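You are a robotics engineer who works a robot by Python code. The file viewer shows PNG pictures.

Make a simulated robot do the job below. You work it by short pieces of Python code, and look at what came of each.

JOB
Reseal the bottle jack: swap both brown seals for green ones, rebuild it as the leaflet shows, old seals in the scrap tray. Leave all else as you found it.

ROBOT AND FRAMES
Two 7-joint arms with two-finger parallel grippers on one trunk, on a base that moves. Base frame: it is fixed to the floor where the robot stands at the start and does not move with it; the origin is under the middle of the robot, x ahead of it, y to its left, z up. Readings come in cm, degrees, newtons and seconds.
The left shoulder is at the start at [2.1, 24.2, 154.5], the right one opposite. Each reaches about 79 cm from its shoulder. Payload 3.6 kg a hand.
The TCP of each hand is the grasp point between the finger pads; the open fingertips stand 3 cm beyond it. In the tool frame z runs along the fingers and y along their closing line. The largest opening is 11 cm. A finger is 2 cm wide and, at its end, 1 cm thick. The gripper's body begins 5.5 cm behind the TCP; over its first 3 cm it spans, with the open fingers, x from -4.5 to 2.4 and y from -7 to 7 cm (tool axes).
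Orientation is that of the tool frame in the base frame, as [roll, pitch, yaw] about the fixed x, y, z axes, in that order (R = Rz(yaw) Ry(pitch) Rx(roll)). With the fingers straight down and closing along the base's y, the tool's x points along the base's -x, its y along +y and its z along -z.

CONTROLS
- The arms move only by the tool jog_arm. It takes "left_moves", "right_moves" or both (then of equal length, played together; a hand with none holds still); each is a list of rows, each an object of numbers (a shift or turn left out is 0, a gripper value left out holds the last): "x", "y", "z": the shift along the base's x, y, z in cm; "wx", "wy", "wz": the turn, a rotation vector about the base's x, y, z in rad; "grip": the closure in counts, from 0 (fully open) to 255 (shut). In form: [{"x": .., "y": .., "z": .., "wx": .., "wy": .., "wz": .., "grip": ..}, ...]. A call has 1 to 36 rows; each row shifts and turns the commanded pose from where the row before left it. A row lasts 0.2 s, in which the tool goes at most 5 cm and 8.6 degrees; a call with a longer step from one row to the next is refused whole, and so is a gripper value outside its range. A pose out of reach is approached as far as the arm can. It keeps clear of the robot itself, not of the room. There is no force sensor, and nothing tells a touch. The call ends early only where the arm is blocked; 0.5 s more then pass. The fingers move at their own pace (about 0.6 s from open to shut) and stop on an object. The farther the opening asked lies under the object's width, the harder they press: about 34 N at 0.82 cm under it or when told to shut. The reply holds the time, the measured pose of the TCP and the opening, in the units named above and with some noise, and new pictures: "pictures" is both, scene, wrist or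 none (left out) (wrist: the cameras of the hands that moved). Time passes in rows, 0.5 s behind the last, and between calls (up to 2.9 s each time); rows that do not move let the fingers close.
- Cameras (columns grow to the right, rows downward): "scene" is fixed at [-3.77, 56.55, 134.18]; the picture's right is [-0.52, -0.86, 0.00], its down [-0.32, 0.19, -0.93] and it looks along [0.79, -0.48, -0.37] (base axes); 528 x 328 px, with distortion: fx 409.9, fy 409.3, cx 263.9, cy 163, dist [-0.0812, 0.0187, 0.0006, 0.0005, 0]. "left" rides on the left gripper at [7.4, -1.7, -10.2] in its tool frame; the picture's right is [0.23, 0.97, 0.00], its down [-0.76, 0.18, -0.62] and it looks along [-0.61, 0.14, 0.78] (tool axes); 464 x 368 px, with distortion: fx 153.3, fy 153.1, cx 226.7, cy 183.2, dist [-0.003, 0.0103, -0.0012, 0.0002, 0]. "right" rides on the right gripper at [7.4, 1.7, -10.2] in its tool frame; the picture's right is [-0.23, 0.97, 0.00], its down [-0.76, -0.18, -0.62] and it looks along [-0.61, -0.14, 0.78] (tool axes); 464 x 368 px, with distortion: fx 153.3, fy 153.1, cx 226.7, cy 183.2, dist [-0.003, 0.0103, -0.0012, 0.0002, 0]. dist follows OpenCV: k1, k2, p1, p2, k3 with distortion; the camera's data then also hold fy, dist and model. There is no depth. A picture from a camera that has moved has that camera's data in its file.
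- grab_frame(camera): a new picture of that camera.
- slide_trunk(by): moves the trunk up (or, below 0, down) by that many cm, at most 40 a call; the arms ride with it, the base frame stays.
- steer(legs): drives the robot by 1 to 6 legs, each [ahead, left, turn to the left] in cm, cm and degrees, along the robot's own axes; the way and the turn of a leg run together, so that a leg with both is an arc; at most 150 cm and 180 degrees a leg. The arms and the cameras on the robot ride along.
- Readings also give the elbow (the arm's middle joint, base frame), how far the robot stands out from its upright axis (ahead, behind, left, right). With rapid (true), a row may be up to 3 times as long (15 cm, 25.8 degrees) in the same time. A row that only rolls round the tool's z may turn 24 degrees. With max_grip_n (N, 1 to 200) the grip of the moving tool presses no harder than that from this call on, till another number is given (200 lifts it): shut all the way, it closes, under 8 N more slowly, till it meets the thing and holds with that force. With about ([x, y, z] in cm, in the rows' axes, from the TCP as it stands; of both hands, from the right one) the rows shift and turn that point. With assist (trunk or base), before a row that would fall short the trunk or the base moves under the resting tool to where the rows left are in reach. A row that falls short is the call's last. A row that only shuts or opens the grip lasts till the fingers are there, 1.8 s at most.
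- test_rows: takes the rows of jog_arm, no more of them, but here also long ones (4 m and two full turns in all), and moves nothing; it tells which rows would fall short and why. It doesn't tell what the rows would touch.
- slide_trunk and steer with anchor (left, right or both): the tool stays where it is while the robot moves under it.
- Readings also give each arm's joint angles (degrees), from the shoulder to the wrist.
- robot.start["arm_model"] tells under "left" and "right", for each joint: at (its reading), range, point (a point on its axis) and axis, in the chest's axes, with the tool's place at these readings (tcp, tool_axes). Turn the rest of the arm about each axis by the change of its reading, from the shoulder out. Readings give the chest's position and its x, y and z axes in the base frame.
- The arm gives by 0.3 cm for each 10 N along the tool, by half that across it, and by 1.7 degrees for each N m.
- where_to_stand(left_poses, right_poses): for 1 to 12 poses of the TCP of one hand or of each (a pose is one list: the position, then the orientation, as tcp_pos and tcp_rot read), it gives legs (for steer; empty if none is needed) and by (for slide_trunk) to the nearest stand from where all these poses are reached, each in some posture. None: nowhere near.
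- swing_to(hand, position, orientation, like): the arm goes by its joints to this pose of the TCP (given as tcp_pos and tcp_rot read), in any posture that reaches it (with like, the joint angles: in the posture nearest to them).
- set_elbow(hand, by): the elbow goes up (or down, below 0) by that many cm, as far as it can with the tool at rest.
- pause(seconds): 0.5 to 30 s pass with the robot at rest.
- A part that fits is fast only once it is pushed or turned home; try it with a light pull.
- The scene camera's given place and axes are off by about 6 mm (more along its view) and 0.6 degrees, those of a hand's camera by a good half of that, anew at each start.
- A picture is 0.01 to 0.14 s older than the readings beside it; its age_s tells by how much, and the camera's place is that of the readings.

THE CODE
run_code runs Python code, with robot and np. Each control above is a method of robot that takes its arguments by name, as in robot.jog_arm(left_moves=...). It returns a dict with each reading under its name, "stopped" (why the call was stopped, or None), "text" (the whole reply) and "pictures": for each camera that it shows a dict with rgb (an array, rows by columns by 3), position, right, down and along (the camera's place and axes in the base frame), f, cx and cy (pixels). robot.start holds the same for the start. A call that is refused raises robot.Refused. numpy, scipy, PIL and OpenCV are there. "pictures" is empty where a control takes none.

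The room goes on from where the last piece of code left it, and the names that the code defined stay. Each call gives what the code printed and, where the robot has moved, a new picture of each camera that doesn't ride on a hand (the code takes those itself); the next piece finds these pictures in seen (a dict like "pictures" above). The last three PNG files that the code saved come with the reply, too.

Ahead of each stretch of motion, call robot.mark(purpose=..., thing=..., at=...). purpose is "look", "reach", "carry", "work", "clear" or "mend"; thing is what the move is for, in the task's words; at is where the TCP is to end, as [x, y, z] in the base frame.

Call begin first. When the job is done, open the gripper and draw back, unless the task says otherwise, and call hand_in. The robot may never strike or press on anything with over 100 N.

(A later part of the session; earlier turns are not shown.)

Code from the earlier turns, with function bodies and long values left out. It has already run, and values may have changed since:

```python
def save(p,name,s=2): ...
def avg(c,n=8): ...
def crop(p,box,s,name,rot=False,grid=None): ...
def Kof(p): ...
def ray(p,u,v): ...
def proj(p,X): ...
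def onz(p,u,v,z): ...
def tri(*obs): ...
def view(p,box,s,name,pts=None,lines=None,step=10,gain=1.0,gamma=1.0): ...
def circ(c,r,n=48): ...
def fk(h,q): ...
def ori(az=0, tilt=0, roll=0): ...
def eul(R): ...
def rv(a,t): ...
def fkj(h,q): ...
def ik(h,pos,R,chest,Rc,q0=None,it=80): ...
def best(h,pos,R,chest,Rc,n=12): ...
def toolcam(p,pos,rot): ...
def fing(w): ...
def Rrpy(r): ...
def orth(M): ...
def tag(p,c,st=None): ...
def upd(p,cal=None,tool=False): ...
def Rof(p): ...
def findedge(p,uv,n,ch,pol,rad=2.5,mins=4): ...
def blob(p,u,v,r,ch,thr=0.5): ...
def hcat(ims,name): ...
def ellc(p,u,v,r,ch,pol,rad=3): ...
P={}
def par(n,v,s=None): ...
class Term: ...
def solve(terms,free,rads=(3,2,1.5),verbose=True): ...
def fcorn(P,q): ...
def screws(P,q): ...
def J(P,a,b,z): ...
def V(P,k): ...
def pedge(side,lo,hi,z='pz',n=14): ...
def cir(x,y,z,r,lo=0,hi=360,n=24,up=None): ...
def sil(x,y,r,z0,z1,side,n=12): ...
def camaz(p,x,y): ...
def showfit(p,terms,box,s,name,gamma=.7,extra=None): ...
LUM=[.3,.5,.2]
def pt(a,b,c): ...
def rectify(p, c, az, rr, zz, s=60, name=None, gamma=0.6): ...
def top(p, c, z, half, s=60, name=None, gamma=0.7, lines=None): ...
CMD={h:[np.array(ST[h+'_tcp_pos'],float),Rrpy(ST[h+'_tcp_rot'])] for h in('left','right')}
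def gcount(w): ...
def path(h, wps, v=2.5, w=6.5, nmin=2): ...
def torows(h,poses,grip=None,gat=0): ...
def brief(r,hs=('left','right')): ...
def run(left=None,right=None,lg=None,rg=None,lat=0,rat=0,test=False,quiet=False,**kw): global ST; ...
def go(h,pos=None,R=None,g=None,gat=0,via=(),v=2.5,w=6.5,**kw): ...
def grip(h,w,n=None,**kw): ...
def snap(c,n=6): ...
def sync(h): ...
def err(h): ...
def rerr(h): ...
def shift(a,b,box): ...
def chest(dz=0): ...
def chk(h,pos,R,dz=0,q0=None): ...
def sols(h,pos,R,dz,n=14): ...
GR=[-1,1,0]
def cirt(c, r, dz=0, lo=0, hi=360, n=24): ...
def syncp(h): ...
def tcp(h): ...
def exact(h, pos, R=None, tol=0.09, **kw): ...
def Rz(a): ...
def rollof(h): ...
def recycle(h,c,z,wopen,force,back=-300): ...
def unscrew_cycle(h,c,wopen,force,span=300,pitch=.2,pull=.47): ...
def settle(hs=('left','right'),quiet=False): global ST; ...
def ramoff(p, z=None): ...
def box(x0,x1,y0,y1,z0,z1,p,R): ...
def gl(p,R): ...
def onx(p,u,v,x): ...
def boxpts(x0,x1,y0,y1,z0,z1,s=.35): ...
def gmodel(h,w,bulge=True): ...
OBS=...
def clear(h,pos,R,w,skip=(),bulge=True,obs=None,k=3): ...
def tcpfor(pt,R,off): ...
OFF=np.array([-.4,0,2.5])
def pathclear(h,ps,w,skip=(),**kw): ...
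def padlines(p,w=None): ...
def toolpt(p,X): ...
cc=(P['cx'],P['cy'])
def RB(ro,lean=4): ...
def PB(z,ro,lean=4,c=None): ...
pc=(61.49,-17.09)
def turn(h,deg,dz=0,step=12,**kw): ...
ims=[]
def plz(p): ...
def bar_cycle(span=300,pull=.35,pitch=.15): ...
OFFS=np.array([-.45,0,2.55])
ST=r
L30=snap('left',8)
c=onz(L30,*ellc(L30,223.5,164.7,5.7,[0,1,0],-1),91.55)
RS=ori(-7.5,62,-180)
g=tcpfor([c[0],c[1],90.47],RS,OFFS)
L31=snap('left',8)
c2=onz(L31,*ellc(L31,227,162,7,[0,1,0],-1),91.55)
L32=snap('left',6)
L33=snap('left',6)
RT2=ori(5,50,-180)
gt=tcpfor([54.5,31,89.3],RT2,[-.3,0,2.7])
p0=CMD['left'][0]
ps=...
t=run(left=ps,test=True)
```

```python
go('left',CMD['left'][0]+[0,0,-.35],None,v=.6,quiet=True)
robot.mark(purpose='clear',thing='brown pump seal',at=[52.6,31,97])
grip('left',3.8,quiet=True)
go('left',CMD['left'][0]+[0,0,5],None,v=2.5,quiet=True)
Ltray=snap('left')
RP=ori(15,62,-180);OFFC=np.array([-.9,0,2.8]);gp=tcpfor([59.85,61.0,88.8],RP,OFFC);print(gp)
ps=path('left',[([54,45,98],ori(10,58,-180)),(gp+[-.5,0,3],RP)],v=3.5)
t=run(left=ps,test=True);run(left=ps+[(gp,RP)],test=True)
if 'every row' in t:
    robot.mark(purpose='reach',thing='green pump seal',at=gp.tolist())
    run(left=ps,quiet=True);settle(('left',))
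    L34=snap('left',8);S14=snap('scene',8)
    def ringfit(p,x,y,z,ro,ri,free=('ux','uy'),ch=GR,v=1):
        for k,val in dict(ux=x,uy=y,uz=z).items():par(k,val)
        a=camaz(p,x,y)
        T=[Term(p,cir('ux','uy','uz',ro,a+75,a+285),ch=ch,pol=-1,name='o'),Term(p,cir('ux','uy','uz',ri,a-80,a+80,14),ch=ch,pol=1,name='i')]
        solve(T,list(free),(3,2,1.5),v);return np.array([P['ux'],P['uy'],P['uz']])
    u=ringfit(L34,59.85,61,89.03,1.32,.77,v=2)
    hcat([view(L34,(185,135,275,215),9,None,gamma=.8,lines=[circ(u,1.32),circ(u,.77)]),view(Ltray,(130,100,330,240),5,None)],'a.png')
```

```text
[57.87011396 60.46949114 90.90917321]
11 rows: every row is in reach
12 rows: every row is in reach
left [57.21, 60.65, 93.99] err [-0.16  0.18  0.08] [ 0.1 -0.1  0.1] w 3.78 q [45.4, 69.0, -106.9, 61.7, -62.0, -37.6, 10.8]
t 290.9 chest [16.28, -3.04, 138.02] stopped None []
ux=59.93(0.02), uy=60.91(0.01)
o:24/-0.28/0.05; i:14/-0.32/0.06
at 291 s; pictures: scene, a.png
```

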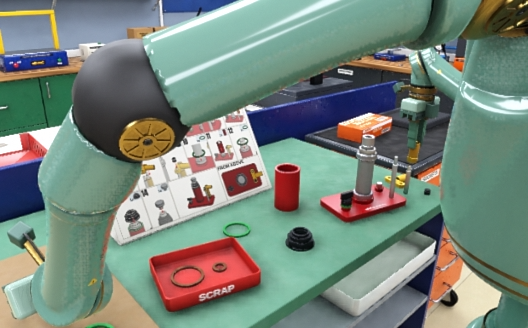

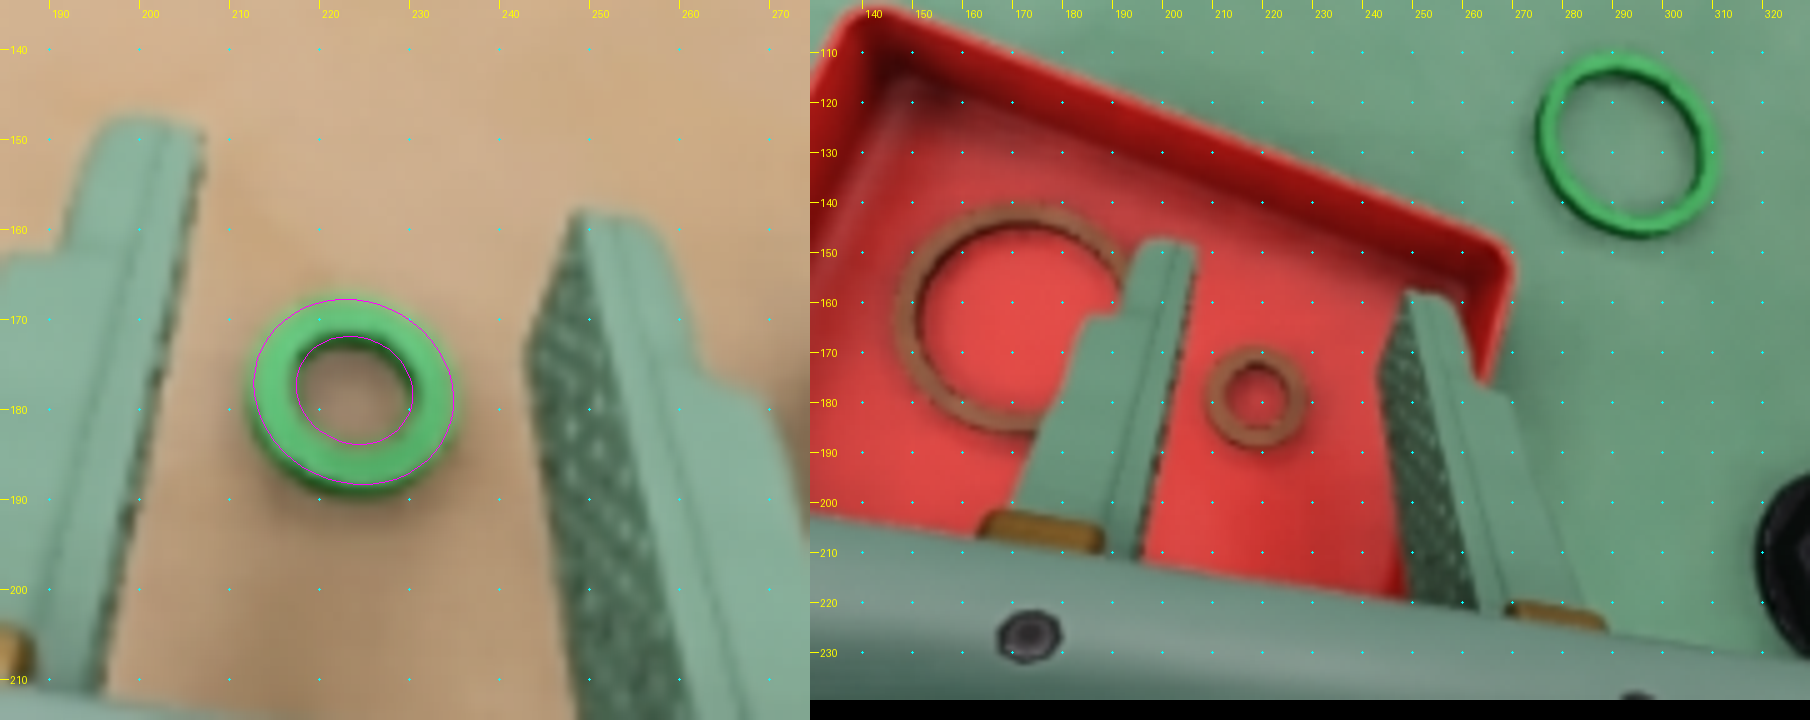

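```python
La=snap('left');Ra=snap('right');Sa=snap('scene')
view(La,(0,0,464,368),2,'a.png',step=40,gamma=.7)
view(Ra,(0,0,464,368),2,'b.png',step=40,gamma=.7)
view(Sa,(0,0,528,328),2,'c.png',step=40,gamma=.7)
print(u,RP.round(3),OFFC,OFF)
print(ST['text'])
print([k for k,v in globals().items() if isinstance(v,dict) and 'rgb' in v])
```

```text
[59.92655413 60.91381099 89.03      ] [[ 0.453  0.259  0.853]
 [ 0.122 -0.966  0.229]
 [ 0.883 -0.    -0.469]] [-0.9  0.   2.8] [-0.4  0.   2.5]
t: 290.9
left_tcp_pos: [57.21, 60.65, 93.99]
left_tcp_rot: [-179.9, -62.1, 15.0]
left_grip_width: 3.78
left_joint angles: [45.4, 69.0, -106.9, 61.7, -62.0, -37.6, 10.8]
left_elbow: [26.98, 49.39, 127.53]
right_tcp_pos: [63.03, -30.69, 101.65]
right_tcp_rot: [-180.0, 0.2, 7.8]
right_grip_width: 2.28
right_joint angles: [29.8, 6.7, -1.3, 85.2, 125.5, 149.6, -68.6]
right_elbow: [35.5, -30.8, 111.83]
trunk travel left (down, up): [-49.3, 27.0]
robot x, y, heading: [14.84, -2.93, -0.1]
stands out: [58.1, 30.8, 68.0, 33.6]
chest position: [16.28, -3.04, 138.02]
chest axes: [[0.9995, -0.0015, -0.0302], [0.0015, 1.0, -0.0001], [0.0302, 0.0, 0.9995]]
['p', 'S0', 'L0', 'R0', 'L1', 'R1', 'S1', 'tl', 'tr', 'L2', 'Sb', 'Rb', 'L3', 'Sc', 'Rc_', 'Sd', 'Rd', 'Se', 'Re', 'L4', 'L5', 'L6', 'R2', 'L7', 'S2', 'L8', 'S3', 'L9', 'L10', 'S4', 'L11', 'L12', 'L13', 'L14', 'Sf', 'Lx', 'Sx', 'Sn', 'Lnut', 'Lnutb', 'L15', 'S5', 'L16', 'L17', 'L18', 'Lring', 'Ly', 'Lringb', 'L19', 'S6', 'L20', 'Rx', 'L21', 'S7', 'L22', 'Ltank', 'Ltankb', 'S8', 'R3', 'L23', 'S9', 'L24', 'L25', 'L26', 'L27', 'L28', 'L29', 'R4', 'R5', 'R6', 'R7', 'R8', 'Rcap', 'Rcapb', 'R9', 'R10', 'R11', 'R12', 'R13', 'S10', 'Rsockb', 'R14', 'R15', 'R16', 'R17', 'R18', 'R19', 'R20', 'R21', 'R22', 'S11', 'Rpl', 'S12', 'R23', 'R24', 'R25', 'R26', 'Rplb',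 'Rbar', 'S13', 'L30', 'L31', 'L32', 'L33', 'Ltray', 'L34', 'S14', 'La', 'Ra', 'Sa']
at 291 s; pictures: a.png, b.png, c.png
```

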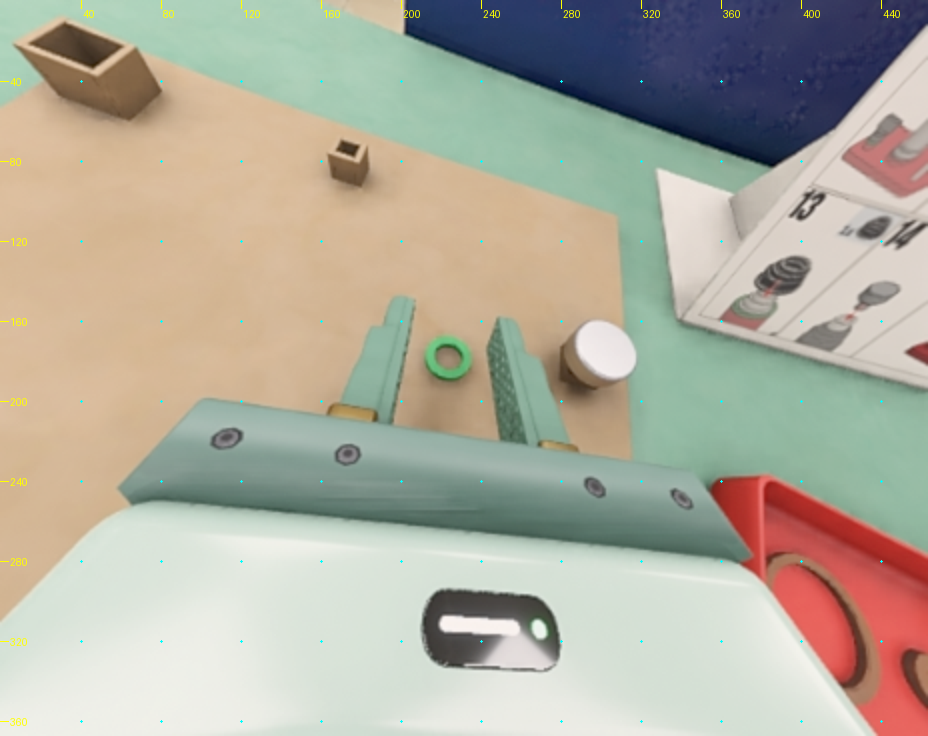

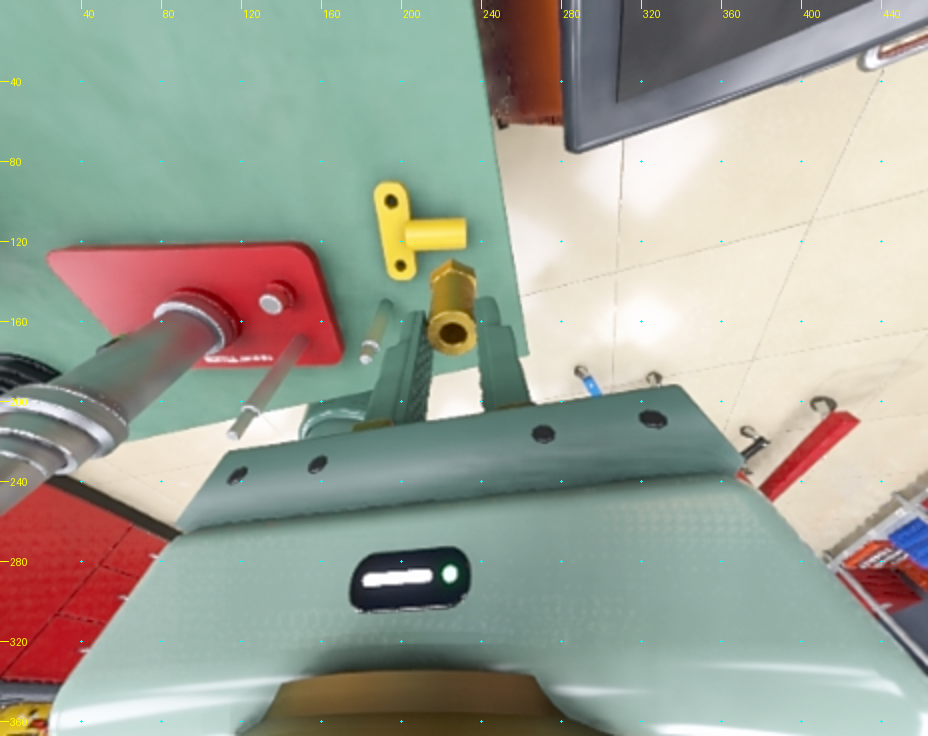

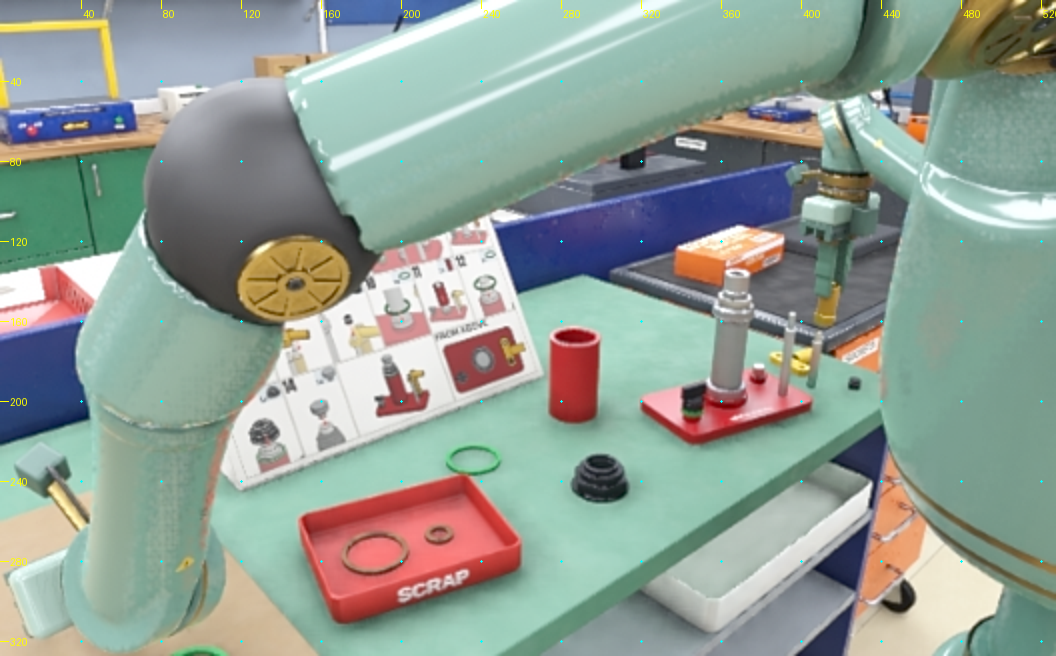

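```python
tg=tcpfor([u[0],u[1],88.82],RP,OFFC);print(tg)
robot.mark(purpose='reach',thing='small green seal',at=tg.round(1).tolist())
syncp('left')
go('left',tg,RP,v=1.2)
settle(('left',))
L35=snap('left')
print(ringfit(L35,u[0],u[1],89.03,1.31,.775), toolpt(L35,[P['ux'],P['uy'],88.8]))
view(L35,(170,120,290,220),8,'a.png',lines=[circ([P['ux'],P['uy'],89.03],1.31)],gamma=.7)
```

```text
[57.94666809 60.38330213 90.92917321]
left [57.98, 60.33, 91.34] err [ 0.03 -0.05  0.41] [ 0.2 -0.7  0.1] w 3.78 q [41.8, 61.9, -106.6, 51.1, -65.1, -39.5, 18.3]
t 292.0 chest [16.3, -3.01, 138.08] stopped None []
left [57.97, 60.35, 91.34] err [ 0.02 -0.03  0.41] [ 0.2 -0.8  0.1] w 3.78 q [41.8, 61.9, -106.5, 51.1, -65.0, -39.6, 18.3]
t 292.5 chest [16.29, -2.99, 138.07] stopped None []
ux=60.12(0.02), uy=60.86(0.02)
[60.11778652 60.85602729 89.03      ] [-1.25101028  0.07095257  3.1225934 ]
at 293 s; pictures: scene, a.png
```

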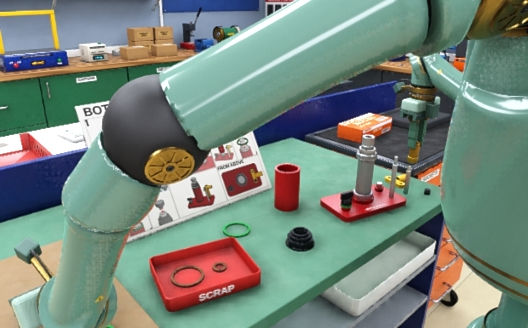

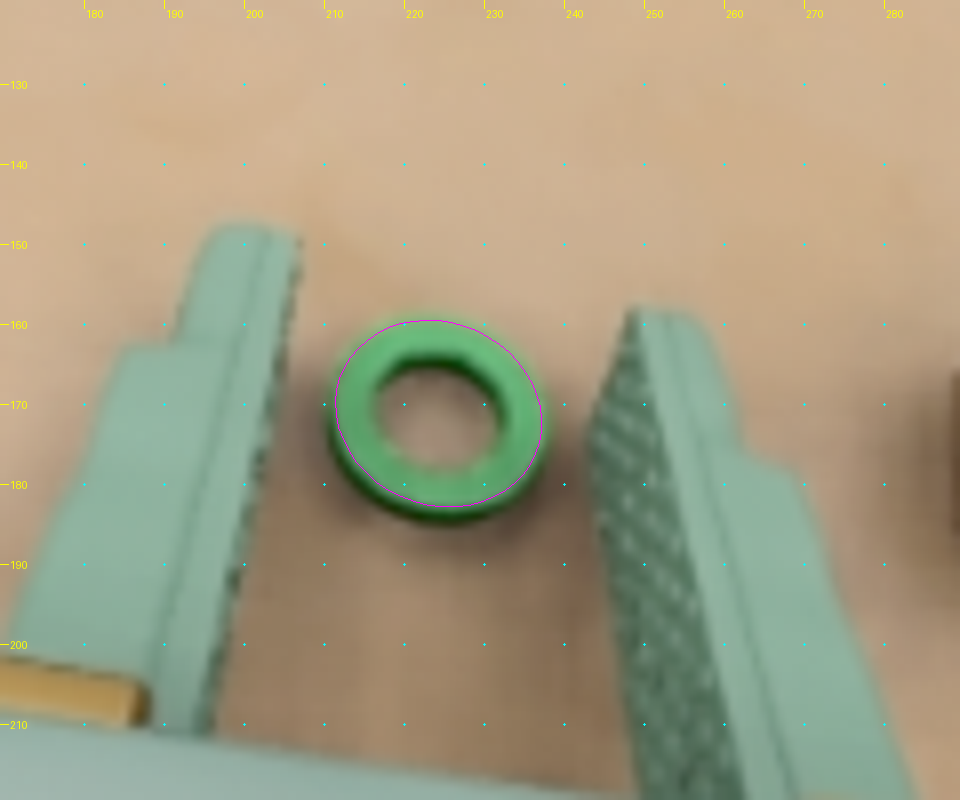

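```python
for z in (89.03,89.25,89.47,89.6):
    for ro,ri in ((1.31,.775),(1.25,.75)):
        c=ringfit(L35,u[0],u[1],z,ro,ri,v=0);c2=ringfit(La,u[0],u[1],z,ro,ri,v=0)
        print(z,ro,c.round(2),c2.round(2),toolpt(L35,c-[0,0,.22]).round(2))
# joint fit
for k,val in dict(ux=60,uy=60.9,uz=89.3,uo=1.3,ui=.77).items():par(k,val)
T=[]
for p in (L35,La,L34):
    a=camaz(p,60,60.9)
    T+=[Term(p,cir('ux','uy','uz','uo',a+75,a+285),ch=GR,pol=-1,name='o'),Term(p,cir('ux','uy','uz','ui',a-80,a+80,14),ch=GR,pol=1,name='i')]
solve(T,['ux','uy','uz','uo','ui'],(3,2,1.5),2)
def tl2w(p,X): return np.array(X)@p['tR'].T+p['tp']
w=3.78/2
view(L35,(170,120,290,220),8,'a.png',lines=[circ([P['ux'],P['uy'],P['uz']],P['uo']),tl2w(L35,[[1,w,0],[1,w,3],[-1,w,3],[-1,w,0]]),tl2w(L35,[[1,-w,0],[1,-w,3],[-1,-w,3],[-1,-w,0]]),tl2w(L35,[[-1,w,3],[-1,-w,3]])],gamma=.7)
```

```text
89.03 1.31 [60.12 60.86 89.03] [59.94 60.91 89.03] [-1.24  0.07  3.12]
89.03 1.25 [60.16 60.86 89.03] [59.97 60.91 89.03] [-1.22  0.08  3.16]
89.25 1.31 [59.98 60.85 89.25] [59.82 60.91 89.25] [-1.11  0.04  2.9 ]
89.25 1.25 [60.02 60.86 89.25] [59.85 60.91 89.25] [-1.09  0.04  2.93]
89.47 1.31 [59.85 60.84 89.47] [59.7  60.91 89.47] [-0.97  0.01  2.68]
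89.47 1.25 [59.88 60.85 89.47] [59.73 60.91 89.47] [-0.96  0.01  2.71]
89.6 1.31 [59.77 60.84 89.6 ] [59.63 60.91 89.6 ] [-0.89 -0.01  2.55]
89.6 1.25 [59.79 60.85 89.6 ] [59.66 60.92 89.6 ] [-0.88 -0.01  2.58]
ux=59.10(0.11), uy=60.89(0.01), uz=90.68(0.20), uo=1.21(0.02), ui=0.72(0.02)
o:24/-0.05/0.64; i:14/0.42/0.48; o:24/0.04/0.21; i:14/-0.12/0.19; o:24/0.03/0.21; i:14/-0.12/0.19
at 293 s; pictures: a.png
```

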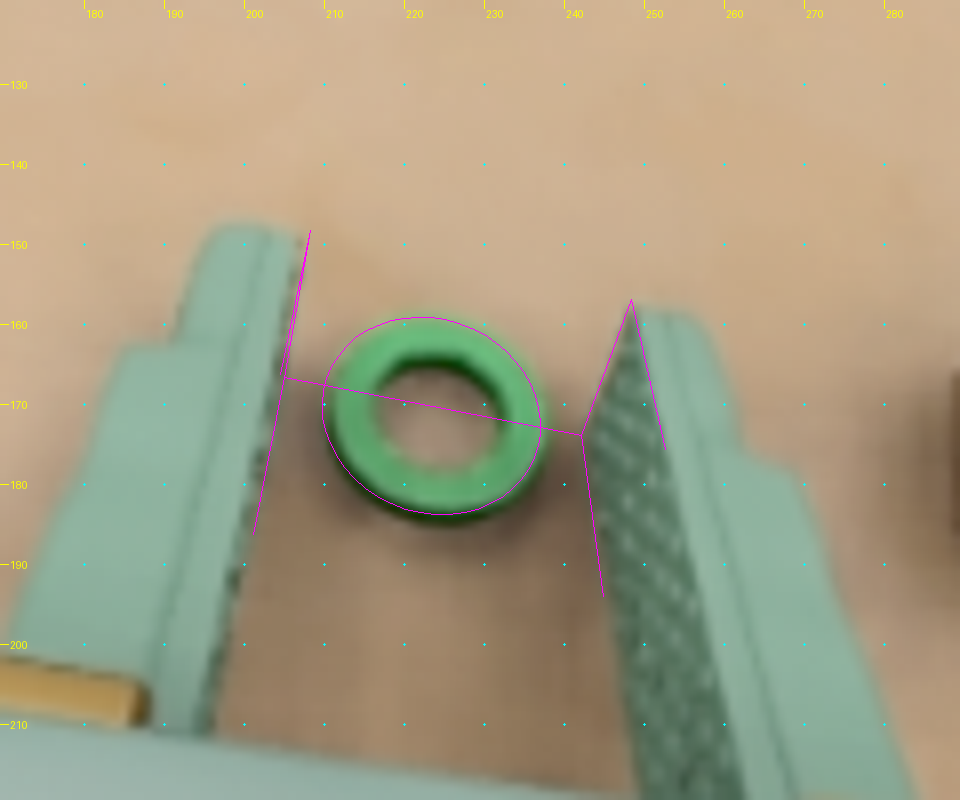

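```python
go('left',[57.85,60.33,91.30],RP,v=.8)
robot.mark(purpose='reach',thing='small green seal',at=[57.85,60.33,91.3])
grip('left',0,25)
L36=snap('left')
view(L36,(170,120,290,220),8,'a.png',gamma=.7)
print(toolpt(L36,ringfit(L36,59.85,60.85,89.47,1.29,.76)-[0,0,.22]))
```

```text
left [57.79, 60.23, 91.23] err [-0.06 -0.1  -0.07] [ 0.1 -0.4  0.1] w 3.78 q [42.0, 62.6, -106.4, 52.5, -64.5, -39.3, 17.0]
t 293.3 chest [16.32, -3.06, 138.11] stopped None []
left [57.93, 60.16, 91.2] err [ 0.08 -0.17 -0.1 ] [-0.   0.  -0.3] w 2.44 q [42.3, 62.7, -106.6, 52.6, -65.1, -38.7, 17.1]
t 294.4 chest [16.33, -3.08, 138.12] stopped None []
ux=59.85(0.01), uy=60.68(0.01)
[-0.78803609 -0.0150142   2.67152589]
at 294 s; pictures: scene, a.png
```

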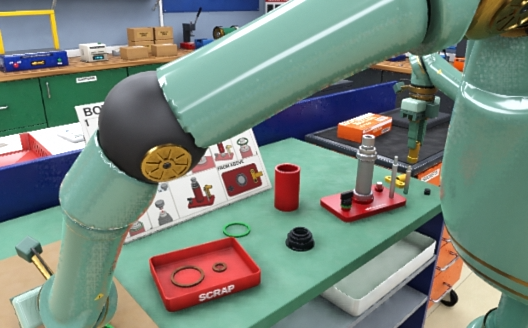

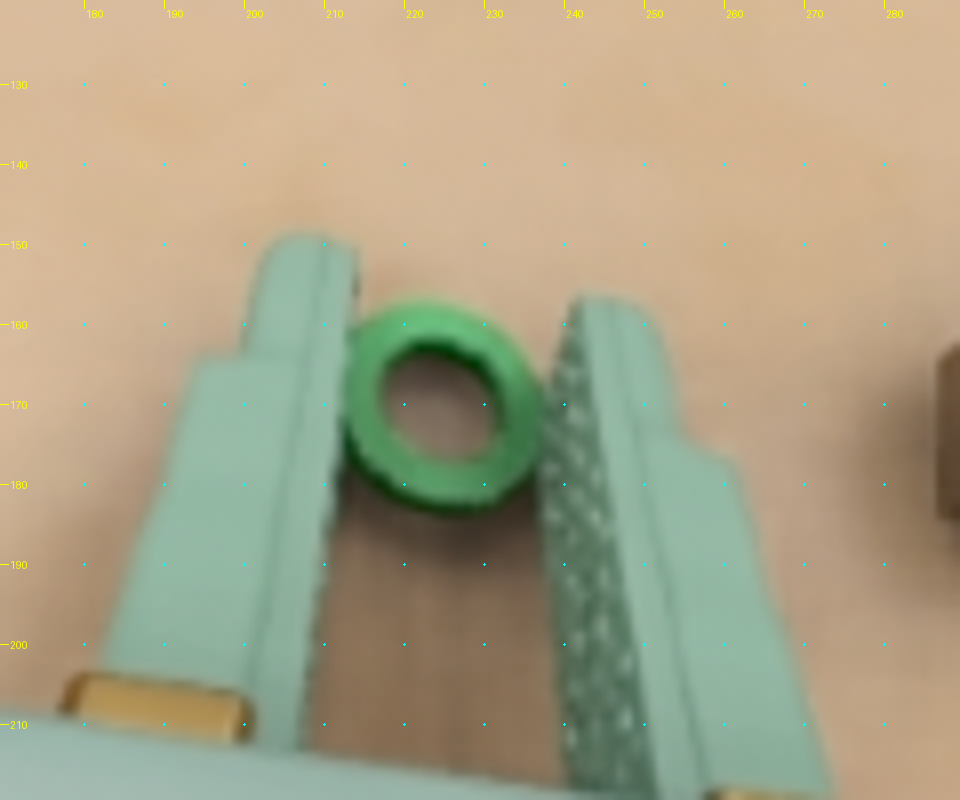

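```python
OFFS=np.array([-.82,0,2.67])
RS=ori(-7.5,62,-180)
tgS=tcpfor([pc[0],pc[1],102.6],RS,OFFS);print(tgS)
save=[CMD['left'][0].copy(),CMD['left'][1].copy()]
wps=[([57.85,60.0,95.5],RP),([56,40,102],ori(8,62,-180)),([53.8,5,105.3],ori(-5,62,-180)),([53.6,-16.0,105.2],RS),(tgS,RS)]
ps=path('left',wps,v=4,w=6.5)
print(len(ps),pathclear('left',ps,2.44))
run(left=ps,test=True)
robot.mark(purpose='carry',thing='small green seal',at=[57.85,60.0,95.5])
go('left',[57.85,60.0,95.5],RP,v=1.5)
L37=snap('left')
view(L37,(170,120,290,220),8,'a.png',gamma=.7)
print(shift(L36,L37,(212,155,238,185)))
```

```text
[ 59.53437165 -16.83253664 104.5775061 ]
26 [((1.59, 'fing', 'ram'), 21), ((1.93, 'fing', 'ram'), 20), ((2.36, 'fing', 'ram'), 19)]
26 rows: every row is in reach
left [57.88, 59.85, 95.34] err [ 0.03 -0.15 -0.16] [-0.1  0.2 -0.3] w 2.45 q [46.8, 71.5, -105.0, 66.5, -59.6, -35.0, 4.3]
t 295.7 chest [16.35, -3.02, 138.12] stopped None []
(array([-0.25, -0.11], dtype=float32), 0.928)
at 296 s; pictures: scene, a.png
```

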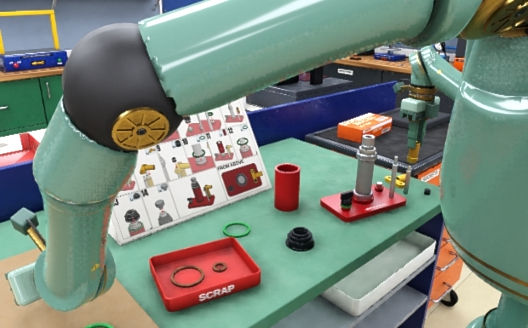

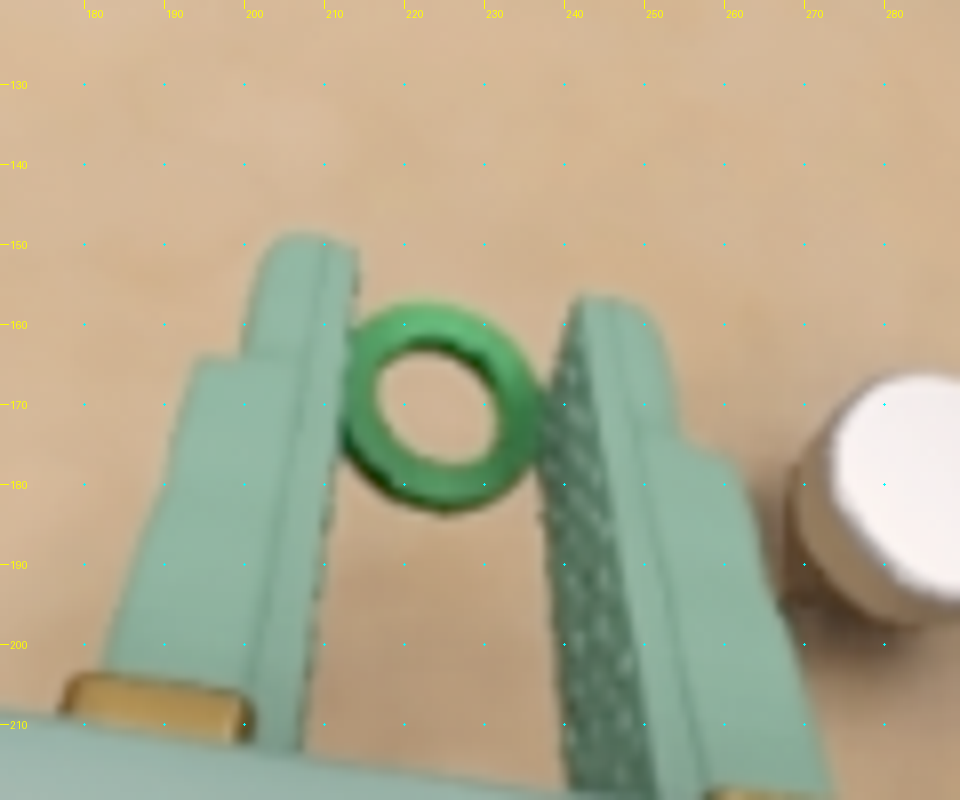

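```python
def washer(p,c0,ro,ri,th,free=('wx','wy','wz','wa','wb'),ch=GR,v=1,ab=(0,0),outer=((-55,55),(125,235)),pri=.3,name=None,box=None,hole=True):
    for k,val in zip('xyz',c0):par('w'+k,val,pri)
    par('wa',ab[0]);par('wb',ab[1]);par('wo',ro,.05);par('wi',ri,.05)
    a=camaz(p,c0[0],c0[1])
    T=[Term(p,cirt('w','wo',-th/2,a+outer[0][0],a+outer[0][1],14),ch=ch,pol=-1,name='on'),Term(p,cirt('w','wo',th/2,a+outer[1][0],a+outer[1][1],14),ch=ch,pol=-1,name='of')]
    if hole: T+=[Term(p,cirt('w','wi',th/2,a-70,a+70,14),ch=ch,pol=1,name='in'),Term(p,cirt('w','wi',-th/2,a+110,a+250,14),ch=ch,pol=1,name='if')]
    solve(T,list(free),(2.5,2,1.5),v)
    if name:
        view(p,box,8 if box[2]-box[0]<130 else 5,name,lines=[t.fn(P,p)[0] for t in T],gamma=.7)
    return np.array([P['wx'],P['wy'],P['wz']])
print(GR,LUM)
BL=[0,0,1];RD=[1,0,0]
def washer2(p,c0,**k):
    return washer(p,c0,1.3,.77,.45,ch=[-1,0,0],free=('wx','wy','wa','wb','wo','wi'),v=2,**k)
c=washer2(La,[59.7,60.9,89.25])
c=washer2(L35,[59.85,60.85,89.25],name='a.png',box=(195,145,255,195));print(toolpt(L35,c))
c=washer2(L37,tl2w(L37,OFFS),name='b.png',box=(195,145,255,195));print(toolpt(L37,c))
```

```text
[-1, 1, 0] [0.3, 0.5, 0.2]
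wx=59.72(0.01), wy=60.90(0.01), wa=2.48(2.65), wb=-2.03(2.02), wo=1.35(0.02), wi=0.75(0.02)
on:14/-0.20/0.12; of:14/0.20/0.11; in:14/0.26/0.22; if:14/-0.26/0.17
wx=59.86(0.01), wy=60.83(0.01), wa=0.19(2.26), wb=0.01(1.90), wo=1.33(0.02), wi=0.78(0.02)
on:14/-0.15/0.15; of:14/0.13/0.23; in:14/0.18/0.51; if:14/-0.18/0.15
[-0.9684838   0.02770042  2.68785873]
wx=59.83(0.01), wy=60.36(0.01), wa=0.47(1.89), wb=-7.48(1.32), wo=1.30(0.01), wi=0.82(0.02)
on:14/-0.02/0.20; of:14/0.03/0.11; in:14/0.03/0.15; if:14/-0.04/0.08
[-7.98149087e-01 -1.00315693e-03  2.71075178e+00]
at 296 s; pictures: a.png, b.png
```

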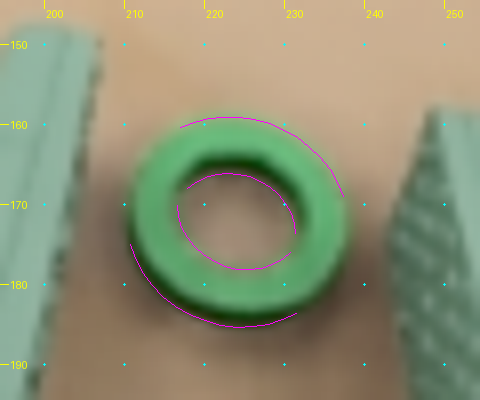

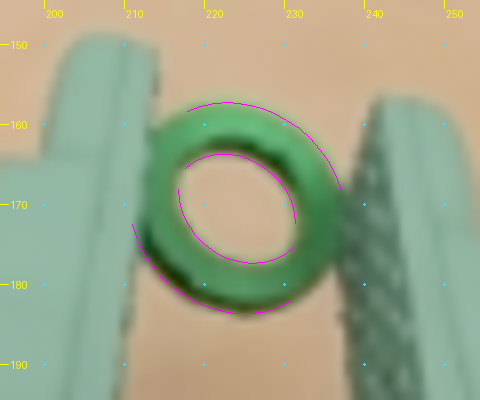

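```python
OFFS=np.array([-.8,0,2.7])
tgS=tcpfor([pc[0],pc[1],102.4],RS,OFFS)
wps=[([56,40,102],ori(8,62,-180)),([53.8,5,105.3],ori(-5,62,-180)),([53.6,-14.5,105.2],RS),([55.5,-16.4,105.0],RS),(tgS,RS)]
ps=path('left',wps,v=4,w=6.5)
print(len(ps),pathclear('left',ps,2.44))
t=run(left=ps,test=True)
if 'every row' in t:
    robot.mark(purpose='carry',thing='small green seal',at=tcpfor([pc[0],pc[1],90.5],RS,OFFS).round(1).tolist())
    run(left=ps)
    settle(('left',))
    L38=snap('left')
    view(L38,(130,90,330,260),5,'a.png',gamma=.7,lines=[circ([*pc,91.55],.7),circ([*cc,100.15],.35),circ([*cc,98.1],.6)])
    view(L31,(130,90,330,260),5,'b.png',gamma=.7);print(L31['tp'],L32['tp'],L30['tp'])
```

```text
23 [((1.57, 'fing', 'ram'), 18), ((1.99, 'fing', 'ram'), 17), ((2.44, 'fing', 'thr'), 22)]
23 rows: every row is in reach
left [59.28, -17.15, 104.33] err [-0.22 -0.32 -0.04] [0.2 0.1 0.1] w 2.44 q [50.9, -8.5, -94.9, 79.0, 17.8, -98.7, -58.2]
t 300.8 chest [16.35, -3.07, 138.09] stopped None []
left [59.44, -16.93, 104.3] err [-0.06 -0.1  -0.07] [0.2 0.1 0.2] w 2.44 q [50.9, -8.3, -94.8, 79.2, 17.8, -98.7, -58.2]
t 301.3 chest [16.35, -3.07, 138.09] stopped None []
[ 59.33 -16.78  91.98] [ 59.34 -16.78  91.95] [ 58.07 -16.84  95.07]
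at 301 s; pictures: scene, a.png, b.png
```

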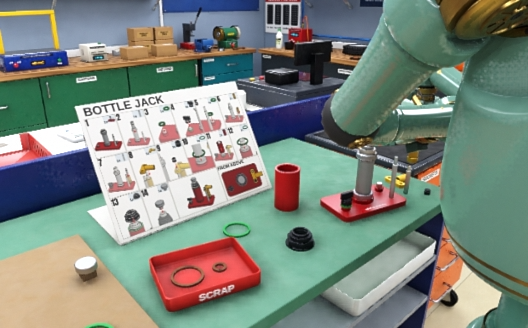

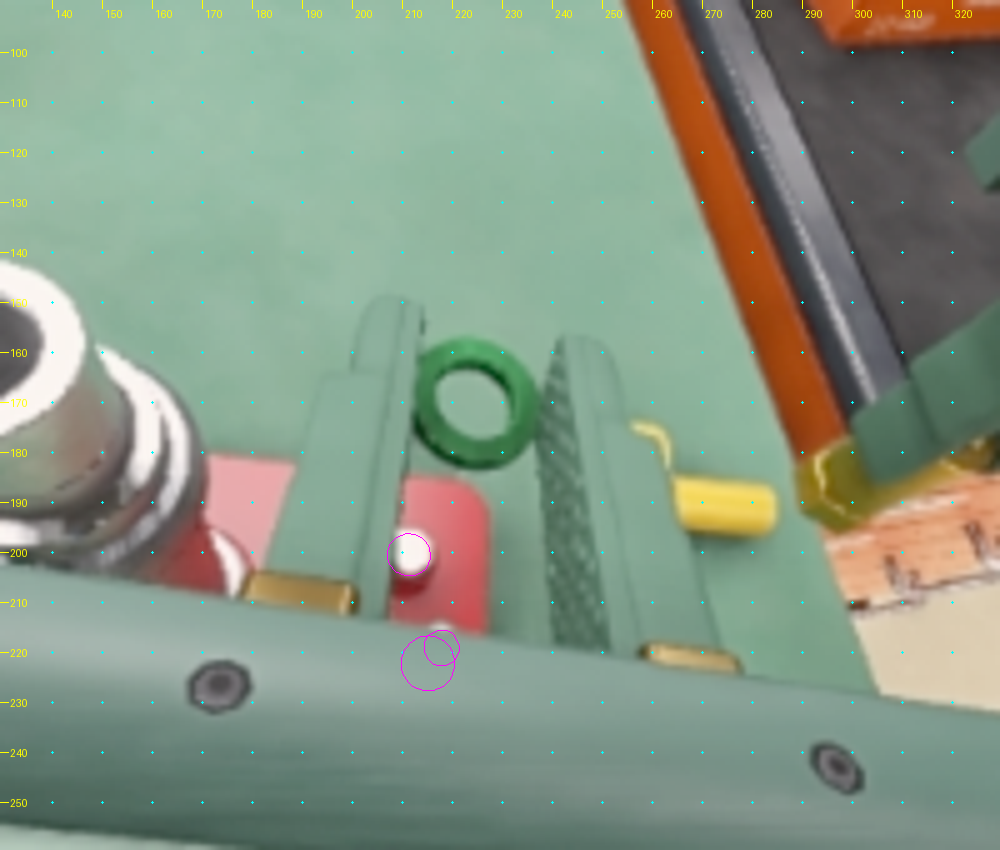

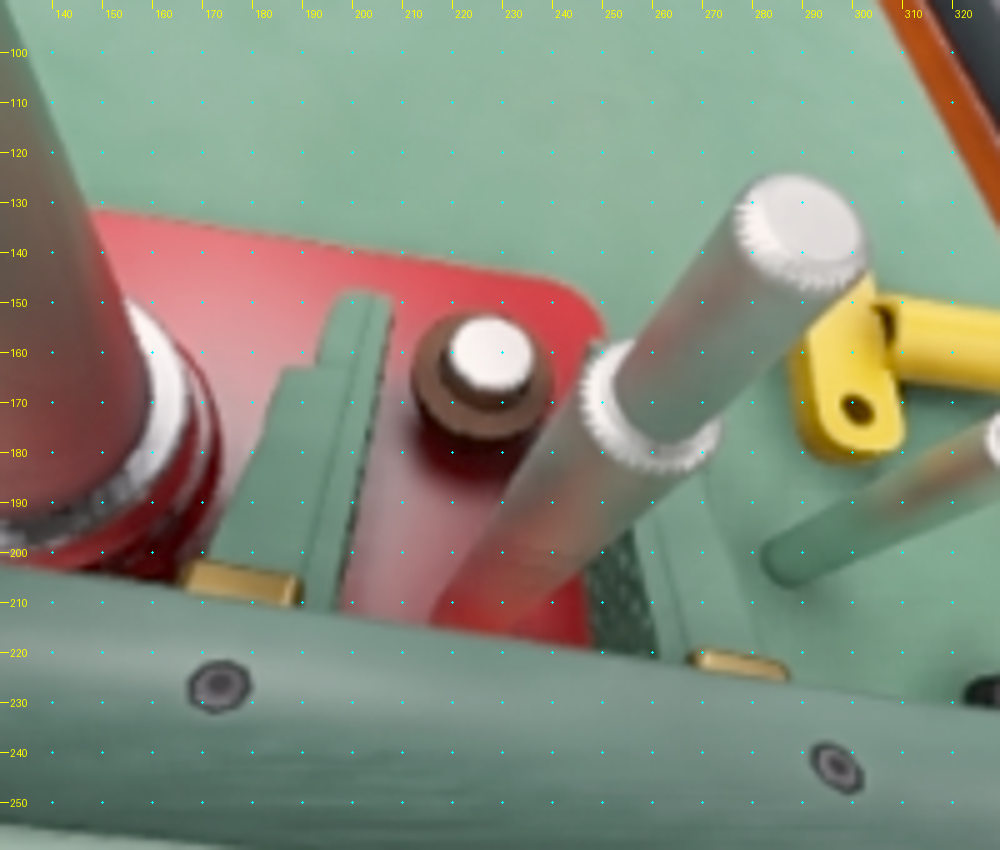

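```python
fin=tcpfor([pc[0],pc[1],90.48],RS,OFFS);print(fin,clear('left',fin,RS,2.44,k=6))
print(clear('left',fin,RS,3.3,k=6))
def studoff(p,z=91.55,r=.7,c=None):
    c=pc if c is None else c
    par('ux',c[0]);par('uy',c[1]);par('uz',z)
    solve([Term(p,cir('ux','uy','uz',r),ch=LUM,pol=-1)],['ux','uy'],(3,2,1.5),0)
    return np.array([P['ux'],P['uy']])
print(studoff(L38),studoff(L31),studoff(L32),studoff(L30))
pre=tcpfor([pc[0],pc[1],92.7],RS,OFFS)+[0,.07,0]
ps=path('left',[(pre,RS)],v=1.6)
print(pathclear('left',ps,2.44));run(left=ps,test=True)
```

```text
[ 59.49880073 -16.82785364  92.45393129] [(0.22, 'fing', 'boss'), (0.26, 'fing', 'post'), (0.52, 'fing', 'stud'), (0.73, 'rail', 'post'), (0.76, 'fing', 'floor'), (1.45, 'rail', 'pin')]
[(0.65, 'fing', 'boss'), (0.69, 'fing', 'post'), (0.73, 'rail', 'post'), (0.76, 'fing', 'floor'), (0.95, 'fing', 'stud'), (1.45, 'rail', 'pin')]
[ 61.63239442 -17.16901863] [ 61.57125201 -17.06178361] [ 61.57302602 -17.06265042] [ 61.59332929 -17.22230458]
[((0.19, 'fing', 'post'), 6), ((0.19, 'fing', 'post'), 7), ((0.2, 'fing', 'post'), 5)]
8 rows: every row is in reach
at 301 s; pictures: scene
```

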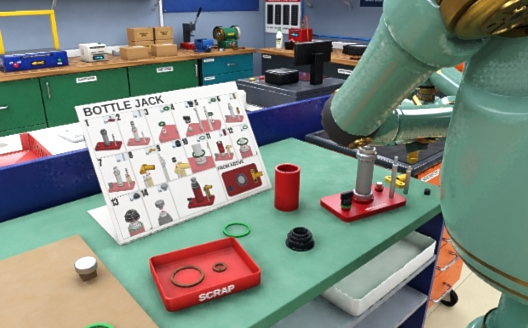

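```python
pre=tcpfor([pc[0]+.06,pc[1]-.02,92.6],RS,OFFS)
go('left',pre,RS,v=1.6)
settle(('left',))
L39=snap('left')
print(studoff(L39))
c=washer(L39,tl2w(L39,OFFS),1.3,.8,.45,ch=[-1,1,0],free=('wx','wy','wa','wb'),v=2,hole=False)
view(L39,(170,120,290,220),8,'a.png',gamma=.7,lines=[circ([*pc,91.55],.7),circ(tl2w(L39,OFFS)+[0,0,.22],1.3),circ(tl2w(L39,OFFS)+[0,0,.22],.8)]);print(tl2w(L39,OFFS))
```

```text
left [59.57, -16.95, 94.53] err [ 0.01 -0.1  -0.04] [ 0.2  0.2 -0. ] w 2.44 q [45.7, -13.8, -104.0, 57.4, 7.1, -82.1, -51.8]
t 303.3 chest [16.36, -3.05, 138.09] stopped None []
left [59.58, -16.94, 94.56] err [ 0.02 -0.09 -0.01] [0.2 0.1 0.2] w 2.44 q [45.7, -13.8, -104.0, 57.4, 7.2, -82.2, -51.8]
t 303.8 chest [16.36, -3.06, 138.09] stopped None []
[ 61.521205   -17.19085313]
wx=61.59(0.01), wy=-17.25(0.02), wa=-0.14(1.82), wb=-16.53(2.70)
on:14/0.14/0.45; of:14/0.06/0.25
[ 61.56992202 -17.18527198  92.58261485]
at 304 s; pictures: scene, a.png
```

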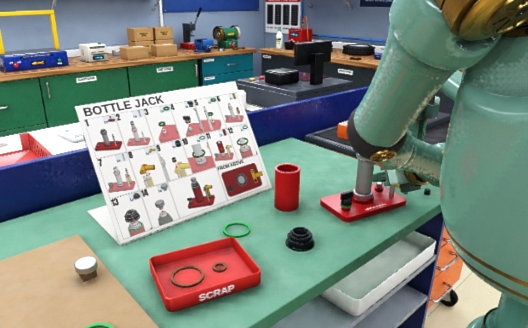

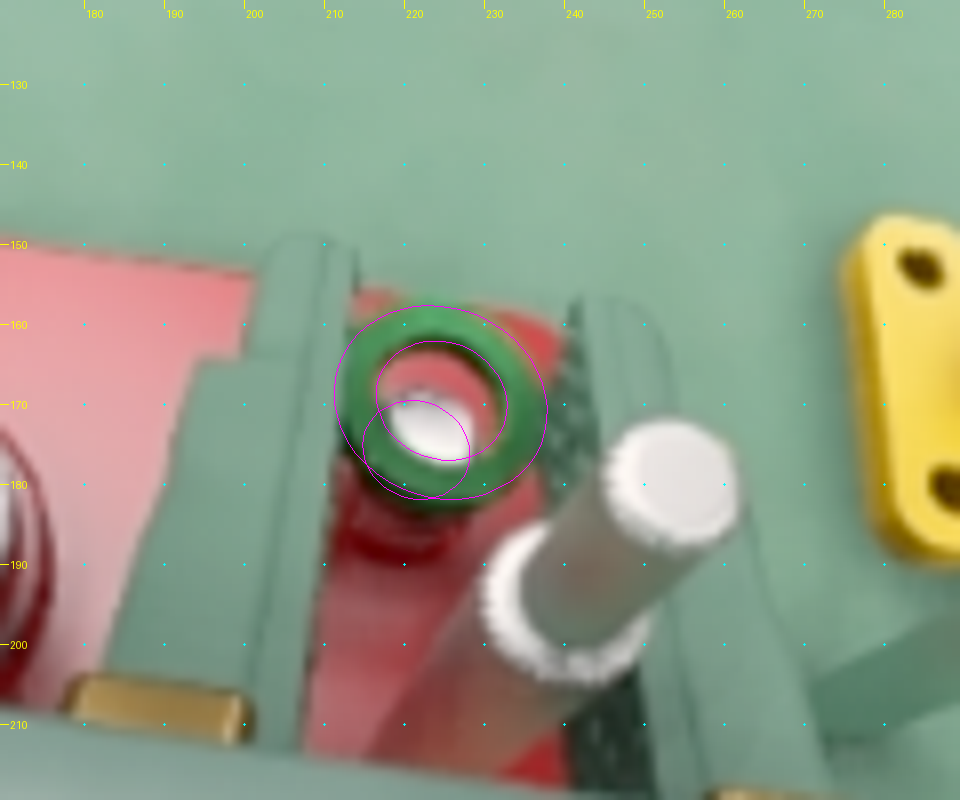

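```python
a=camaz(L39,*pc);par('ux',pc[0]);par('uy',pc[1]);par('uz',91.55)
solve([Term(L39,cir('ux','uy','uz',.7,a+125,a+245,12),ch=[0,1,0],pol=-1)],['ux','uy'],(3,2,1.5),1)
p0=CMD['left'][0].copy()
go('left',p0+[0,0.02,-1.3],RS,v=.5)
L40=snap('left');print(tl2w(L40,OFFS))
view(L40,(170,120,290,220),8,'a.png',gamma=.7,lines=[circ([*pc,91.55],.7),circ(tl2w(L40,OFFS)+[0,0,.22],1.3)])
```

```text
ux=61.53(0.03), uy=-17.25(0.04)
left [59.45, -17.01, 93.64] err [-0.11 -0.18  0.37] [ 0.  -0.7 -0.1] w 2.44 q [45.6, -15.4, -106.9, 53.3, 6.3, -80.0, -49.3]
t 304.8 chest [16.25, -3.08, 138.13] stopped None []
[ 61.46496931 -17.27532754  91.69076939]
at 305 s; pictures: scene, a.png
```

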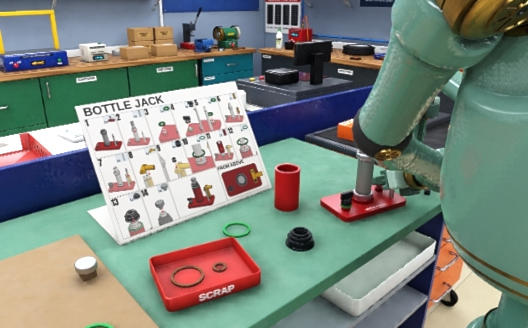

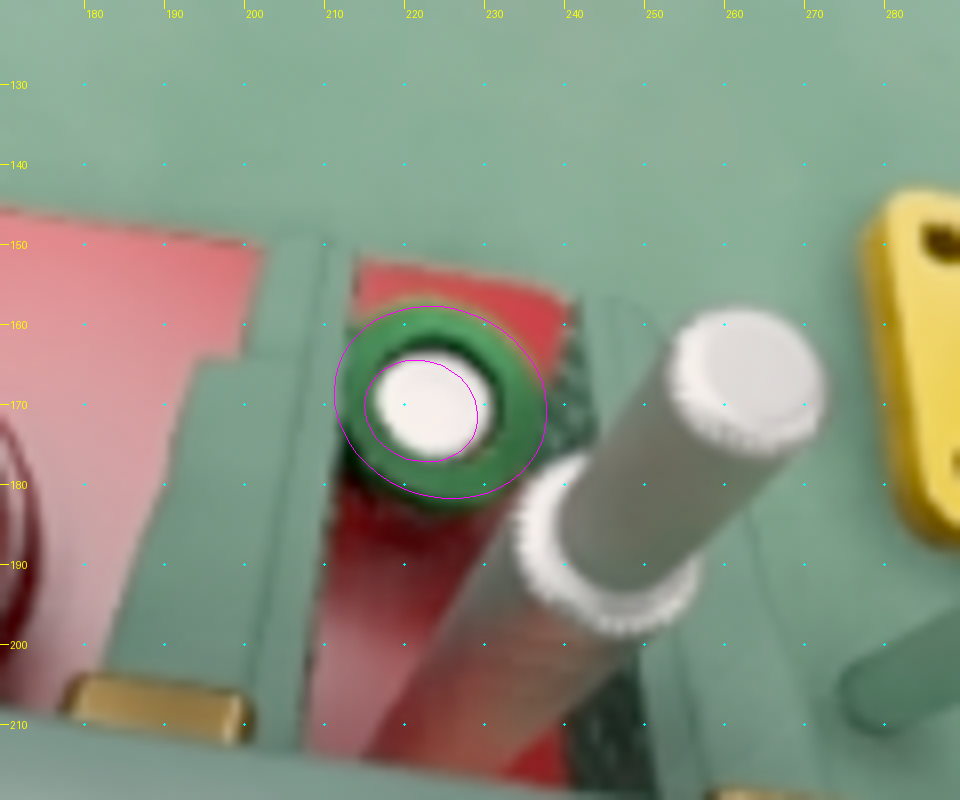

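```python
L40=snap('left',12)
a=camaz(L40,*pc);print(a)
for z in (91.55,91.65):
    par('ux',pc[0]+.05);par('uy',pc[1]-.15);par('uz',z)
    solve([Term(L40,cir('ux','uy','uz',.7,a+100,a+260,16),ch=LUM,pol=-1)],['ux','uy'],(3,2,1.5),2)
    par('ur',.7);solve([Term(L40,cir('ux','uy','uz','ur'),ch=LUM,pol=-1)],['ux','uy','ur'],(2,1.5),2)
for p in (L31,L32):
    par('ux',pc[0]+.05);par('uy',pc[1]);par('uz',91.55);par('ur',.7);solve([Term(p,cir('ux','uy','uz','ur'),ch=LUM,pol=-1)],['ux','uy','ur'],(3,2,1.5),2)
# ring hole from the free-hanging picture, carried to this pose
c37=washer(L37,tl2w(L37,OFFS),1.3,.8,.45,ch=[-1,0,0],free=('wx','wy','wa','wb'),v=2);o37=toolpt(L37,c37);print(o37,tl2w(L40,o37))
print(shift(L37,L40,(212,155,238,185)),shift(L39,L40,(226,156,238,182)))
ims=[view(p,(205,150,245,190),14,None,gamma=.6) for p in (L37,L40)];hcat(ims,'a.png')
ims=[view(p,(205,145,245,185),14,None,gamma=.6) for p in (L31,L32)];hcat(ims,'b.png')
```

```text
160.76168659565022
ux=61.58(0.02), uy=-17.25(0.02)
:16/0.02/0.09
ux=61.59(0.01), uy=-17.25(0.01), ur=0.69(0.01)
:24/-0.00/0.11
ux=61.52(0.02), uy=-17.23(0.02)
:16/0.02/0.10
ux=61.54(0.01), uy=-17.23(0.01), ur=0.69(0.01)
:24/-0.00/0.11
ux=61.57(0.01), uy=-17.06(0.01), ur=0.72(0.01)
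:24/-0.00/0.12
ux=61.57(0.01), uy=-17.06(0.01), ur=0.72(0.01)
:24/0.00/0.12
wx=59.82(0.01), wy=60.36(0.01), wa=-0.69(0.89), wb=-7.62(1.46)
on:14/0.07/0.20; of:14/0.13/0.13; in:14/-0.07/0.15; if:14/-0.13/0.05
[-7.96650288e-01 -1.99612171e-03  2.70624719e+00] [ 61.47225932 -17.27429087  91.69088557]
Traceback (most recent call last):
  File "code121", line 11, in <module>
    print(shift(L37,L40,(212,155,238,185)),shift(L39,L40,(226,156,238,182)))
                                           ~~~~~^^^^^^^^^^^^^^^^^^^^^^^^^^^
  File "code21", line 10, in shift
    M=np.eye(2,3,dtype=np.float32);cc,M=cv2.findTransformECC(A,B,M,cv2.MOTION_TRANSLATION,(3,100,1e-6),None,3);return M[:,2].round(2),round(cc,3)
                                        ~~~~~~~~~~~~~~~~~~~~^^^^^^^^^^^^^^^^^^^^^^^^^^^^^^^^^^^^^^^^^^^^^^^^^^
cv2.error: OpenCV(4.12.0) /io/opencv/modules/video/src/ecc.cpp:589: error: (-7:Iterations do not converge) The algorithm stopped before its convergence. The correlation is going to be minimized. Images may be uncorrelated or non-overlapped in function 'findTransformECC'
at 305 s; pictures: none, as the robot has not moved
```

```python
robot.mark(purpose='work',thing='small green seal',at=[59.55,-16.95,92.5])
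go('left',[59.62,-16.88,93.62],RS,v=.3)
L41=snap('left',10)
def sfit(p,z=91.55):
    par('ux',pc[0]+.05);par('uy',pc[1]-.15);par('uz',z);a=camaz(p,*pc)
    solve([Term(p,cir('ux','uy','uz',.7,a+100,a+260,16),ch=LUM,pol=-1)],['ux','uy'],(3,2,1.5),0);return np.array([P['ux'],P['uy']])
print(sfit(L41),tl2w(L41,o37))
view(L41,(200,145,250,195),14,'a.png',gamma=.6)
```

```text
left [59.41, -17.09, 93.53] err [-0.21 -0.21 -0.09] [ 0.2  0.2 -0. ] w 2.44 q [45.8, -15.4, -106.5, 53.5, 7.2, -79.8, -50.0]
t 305.6 chest [16.33, -3.17, 137.95] stopped None []
[ 61.4608902  -17.29842798] [ 61.40213615 -17.34657183  91.54909264]
at 306 s; pictures: scene, a.png
```

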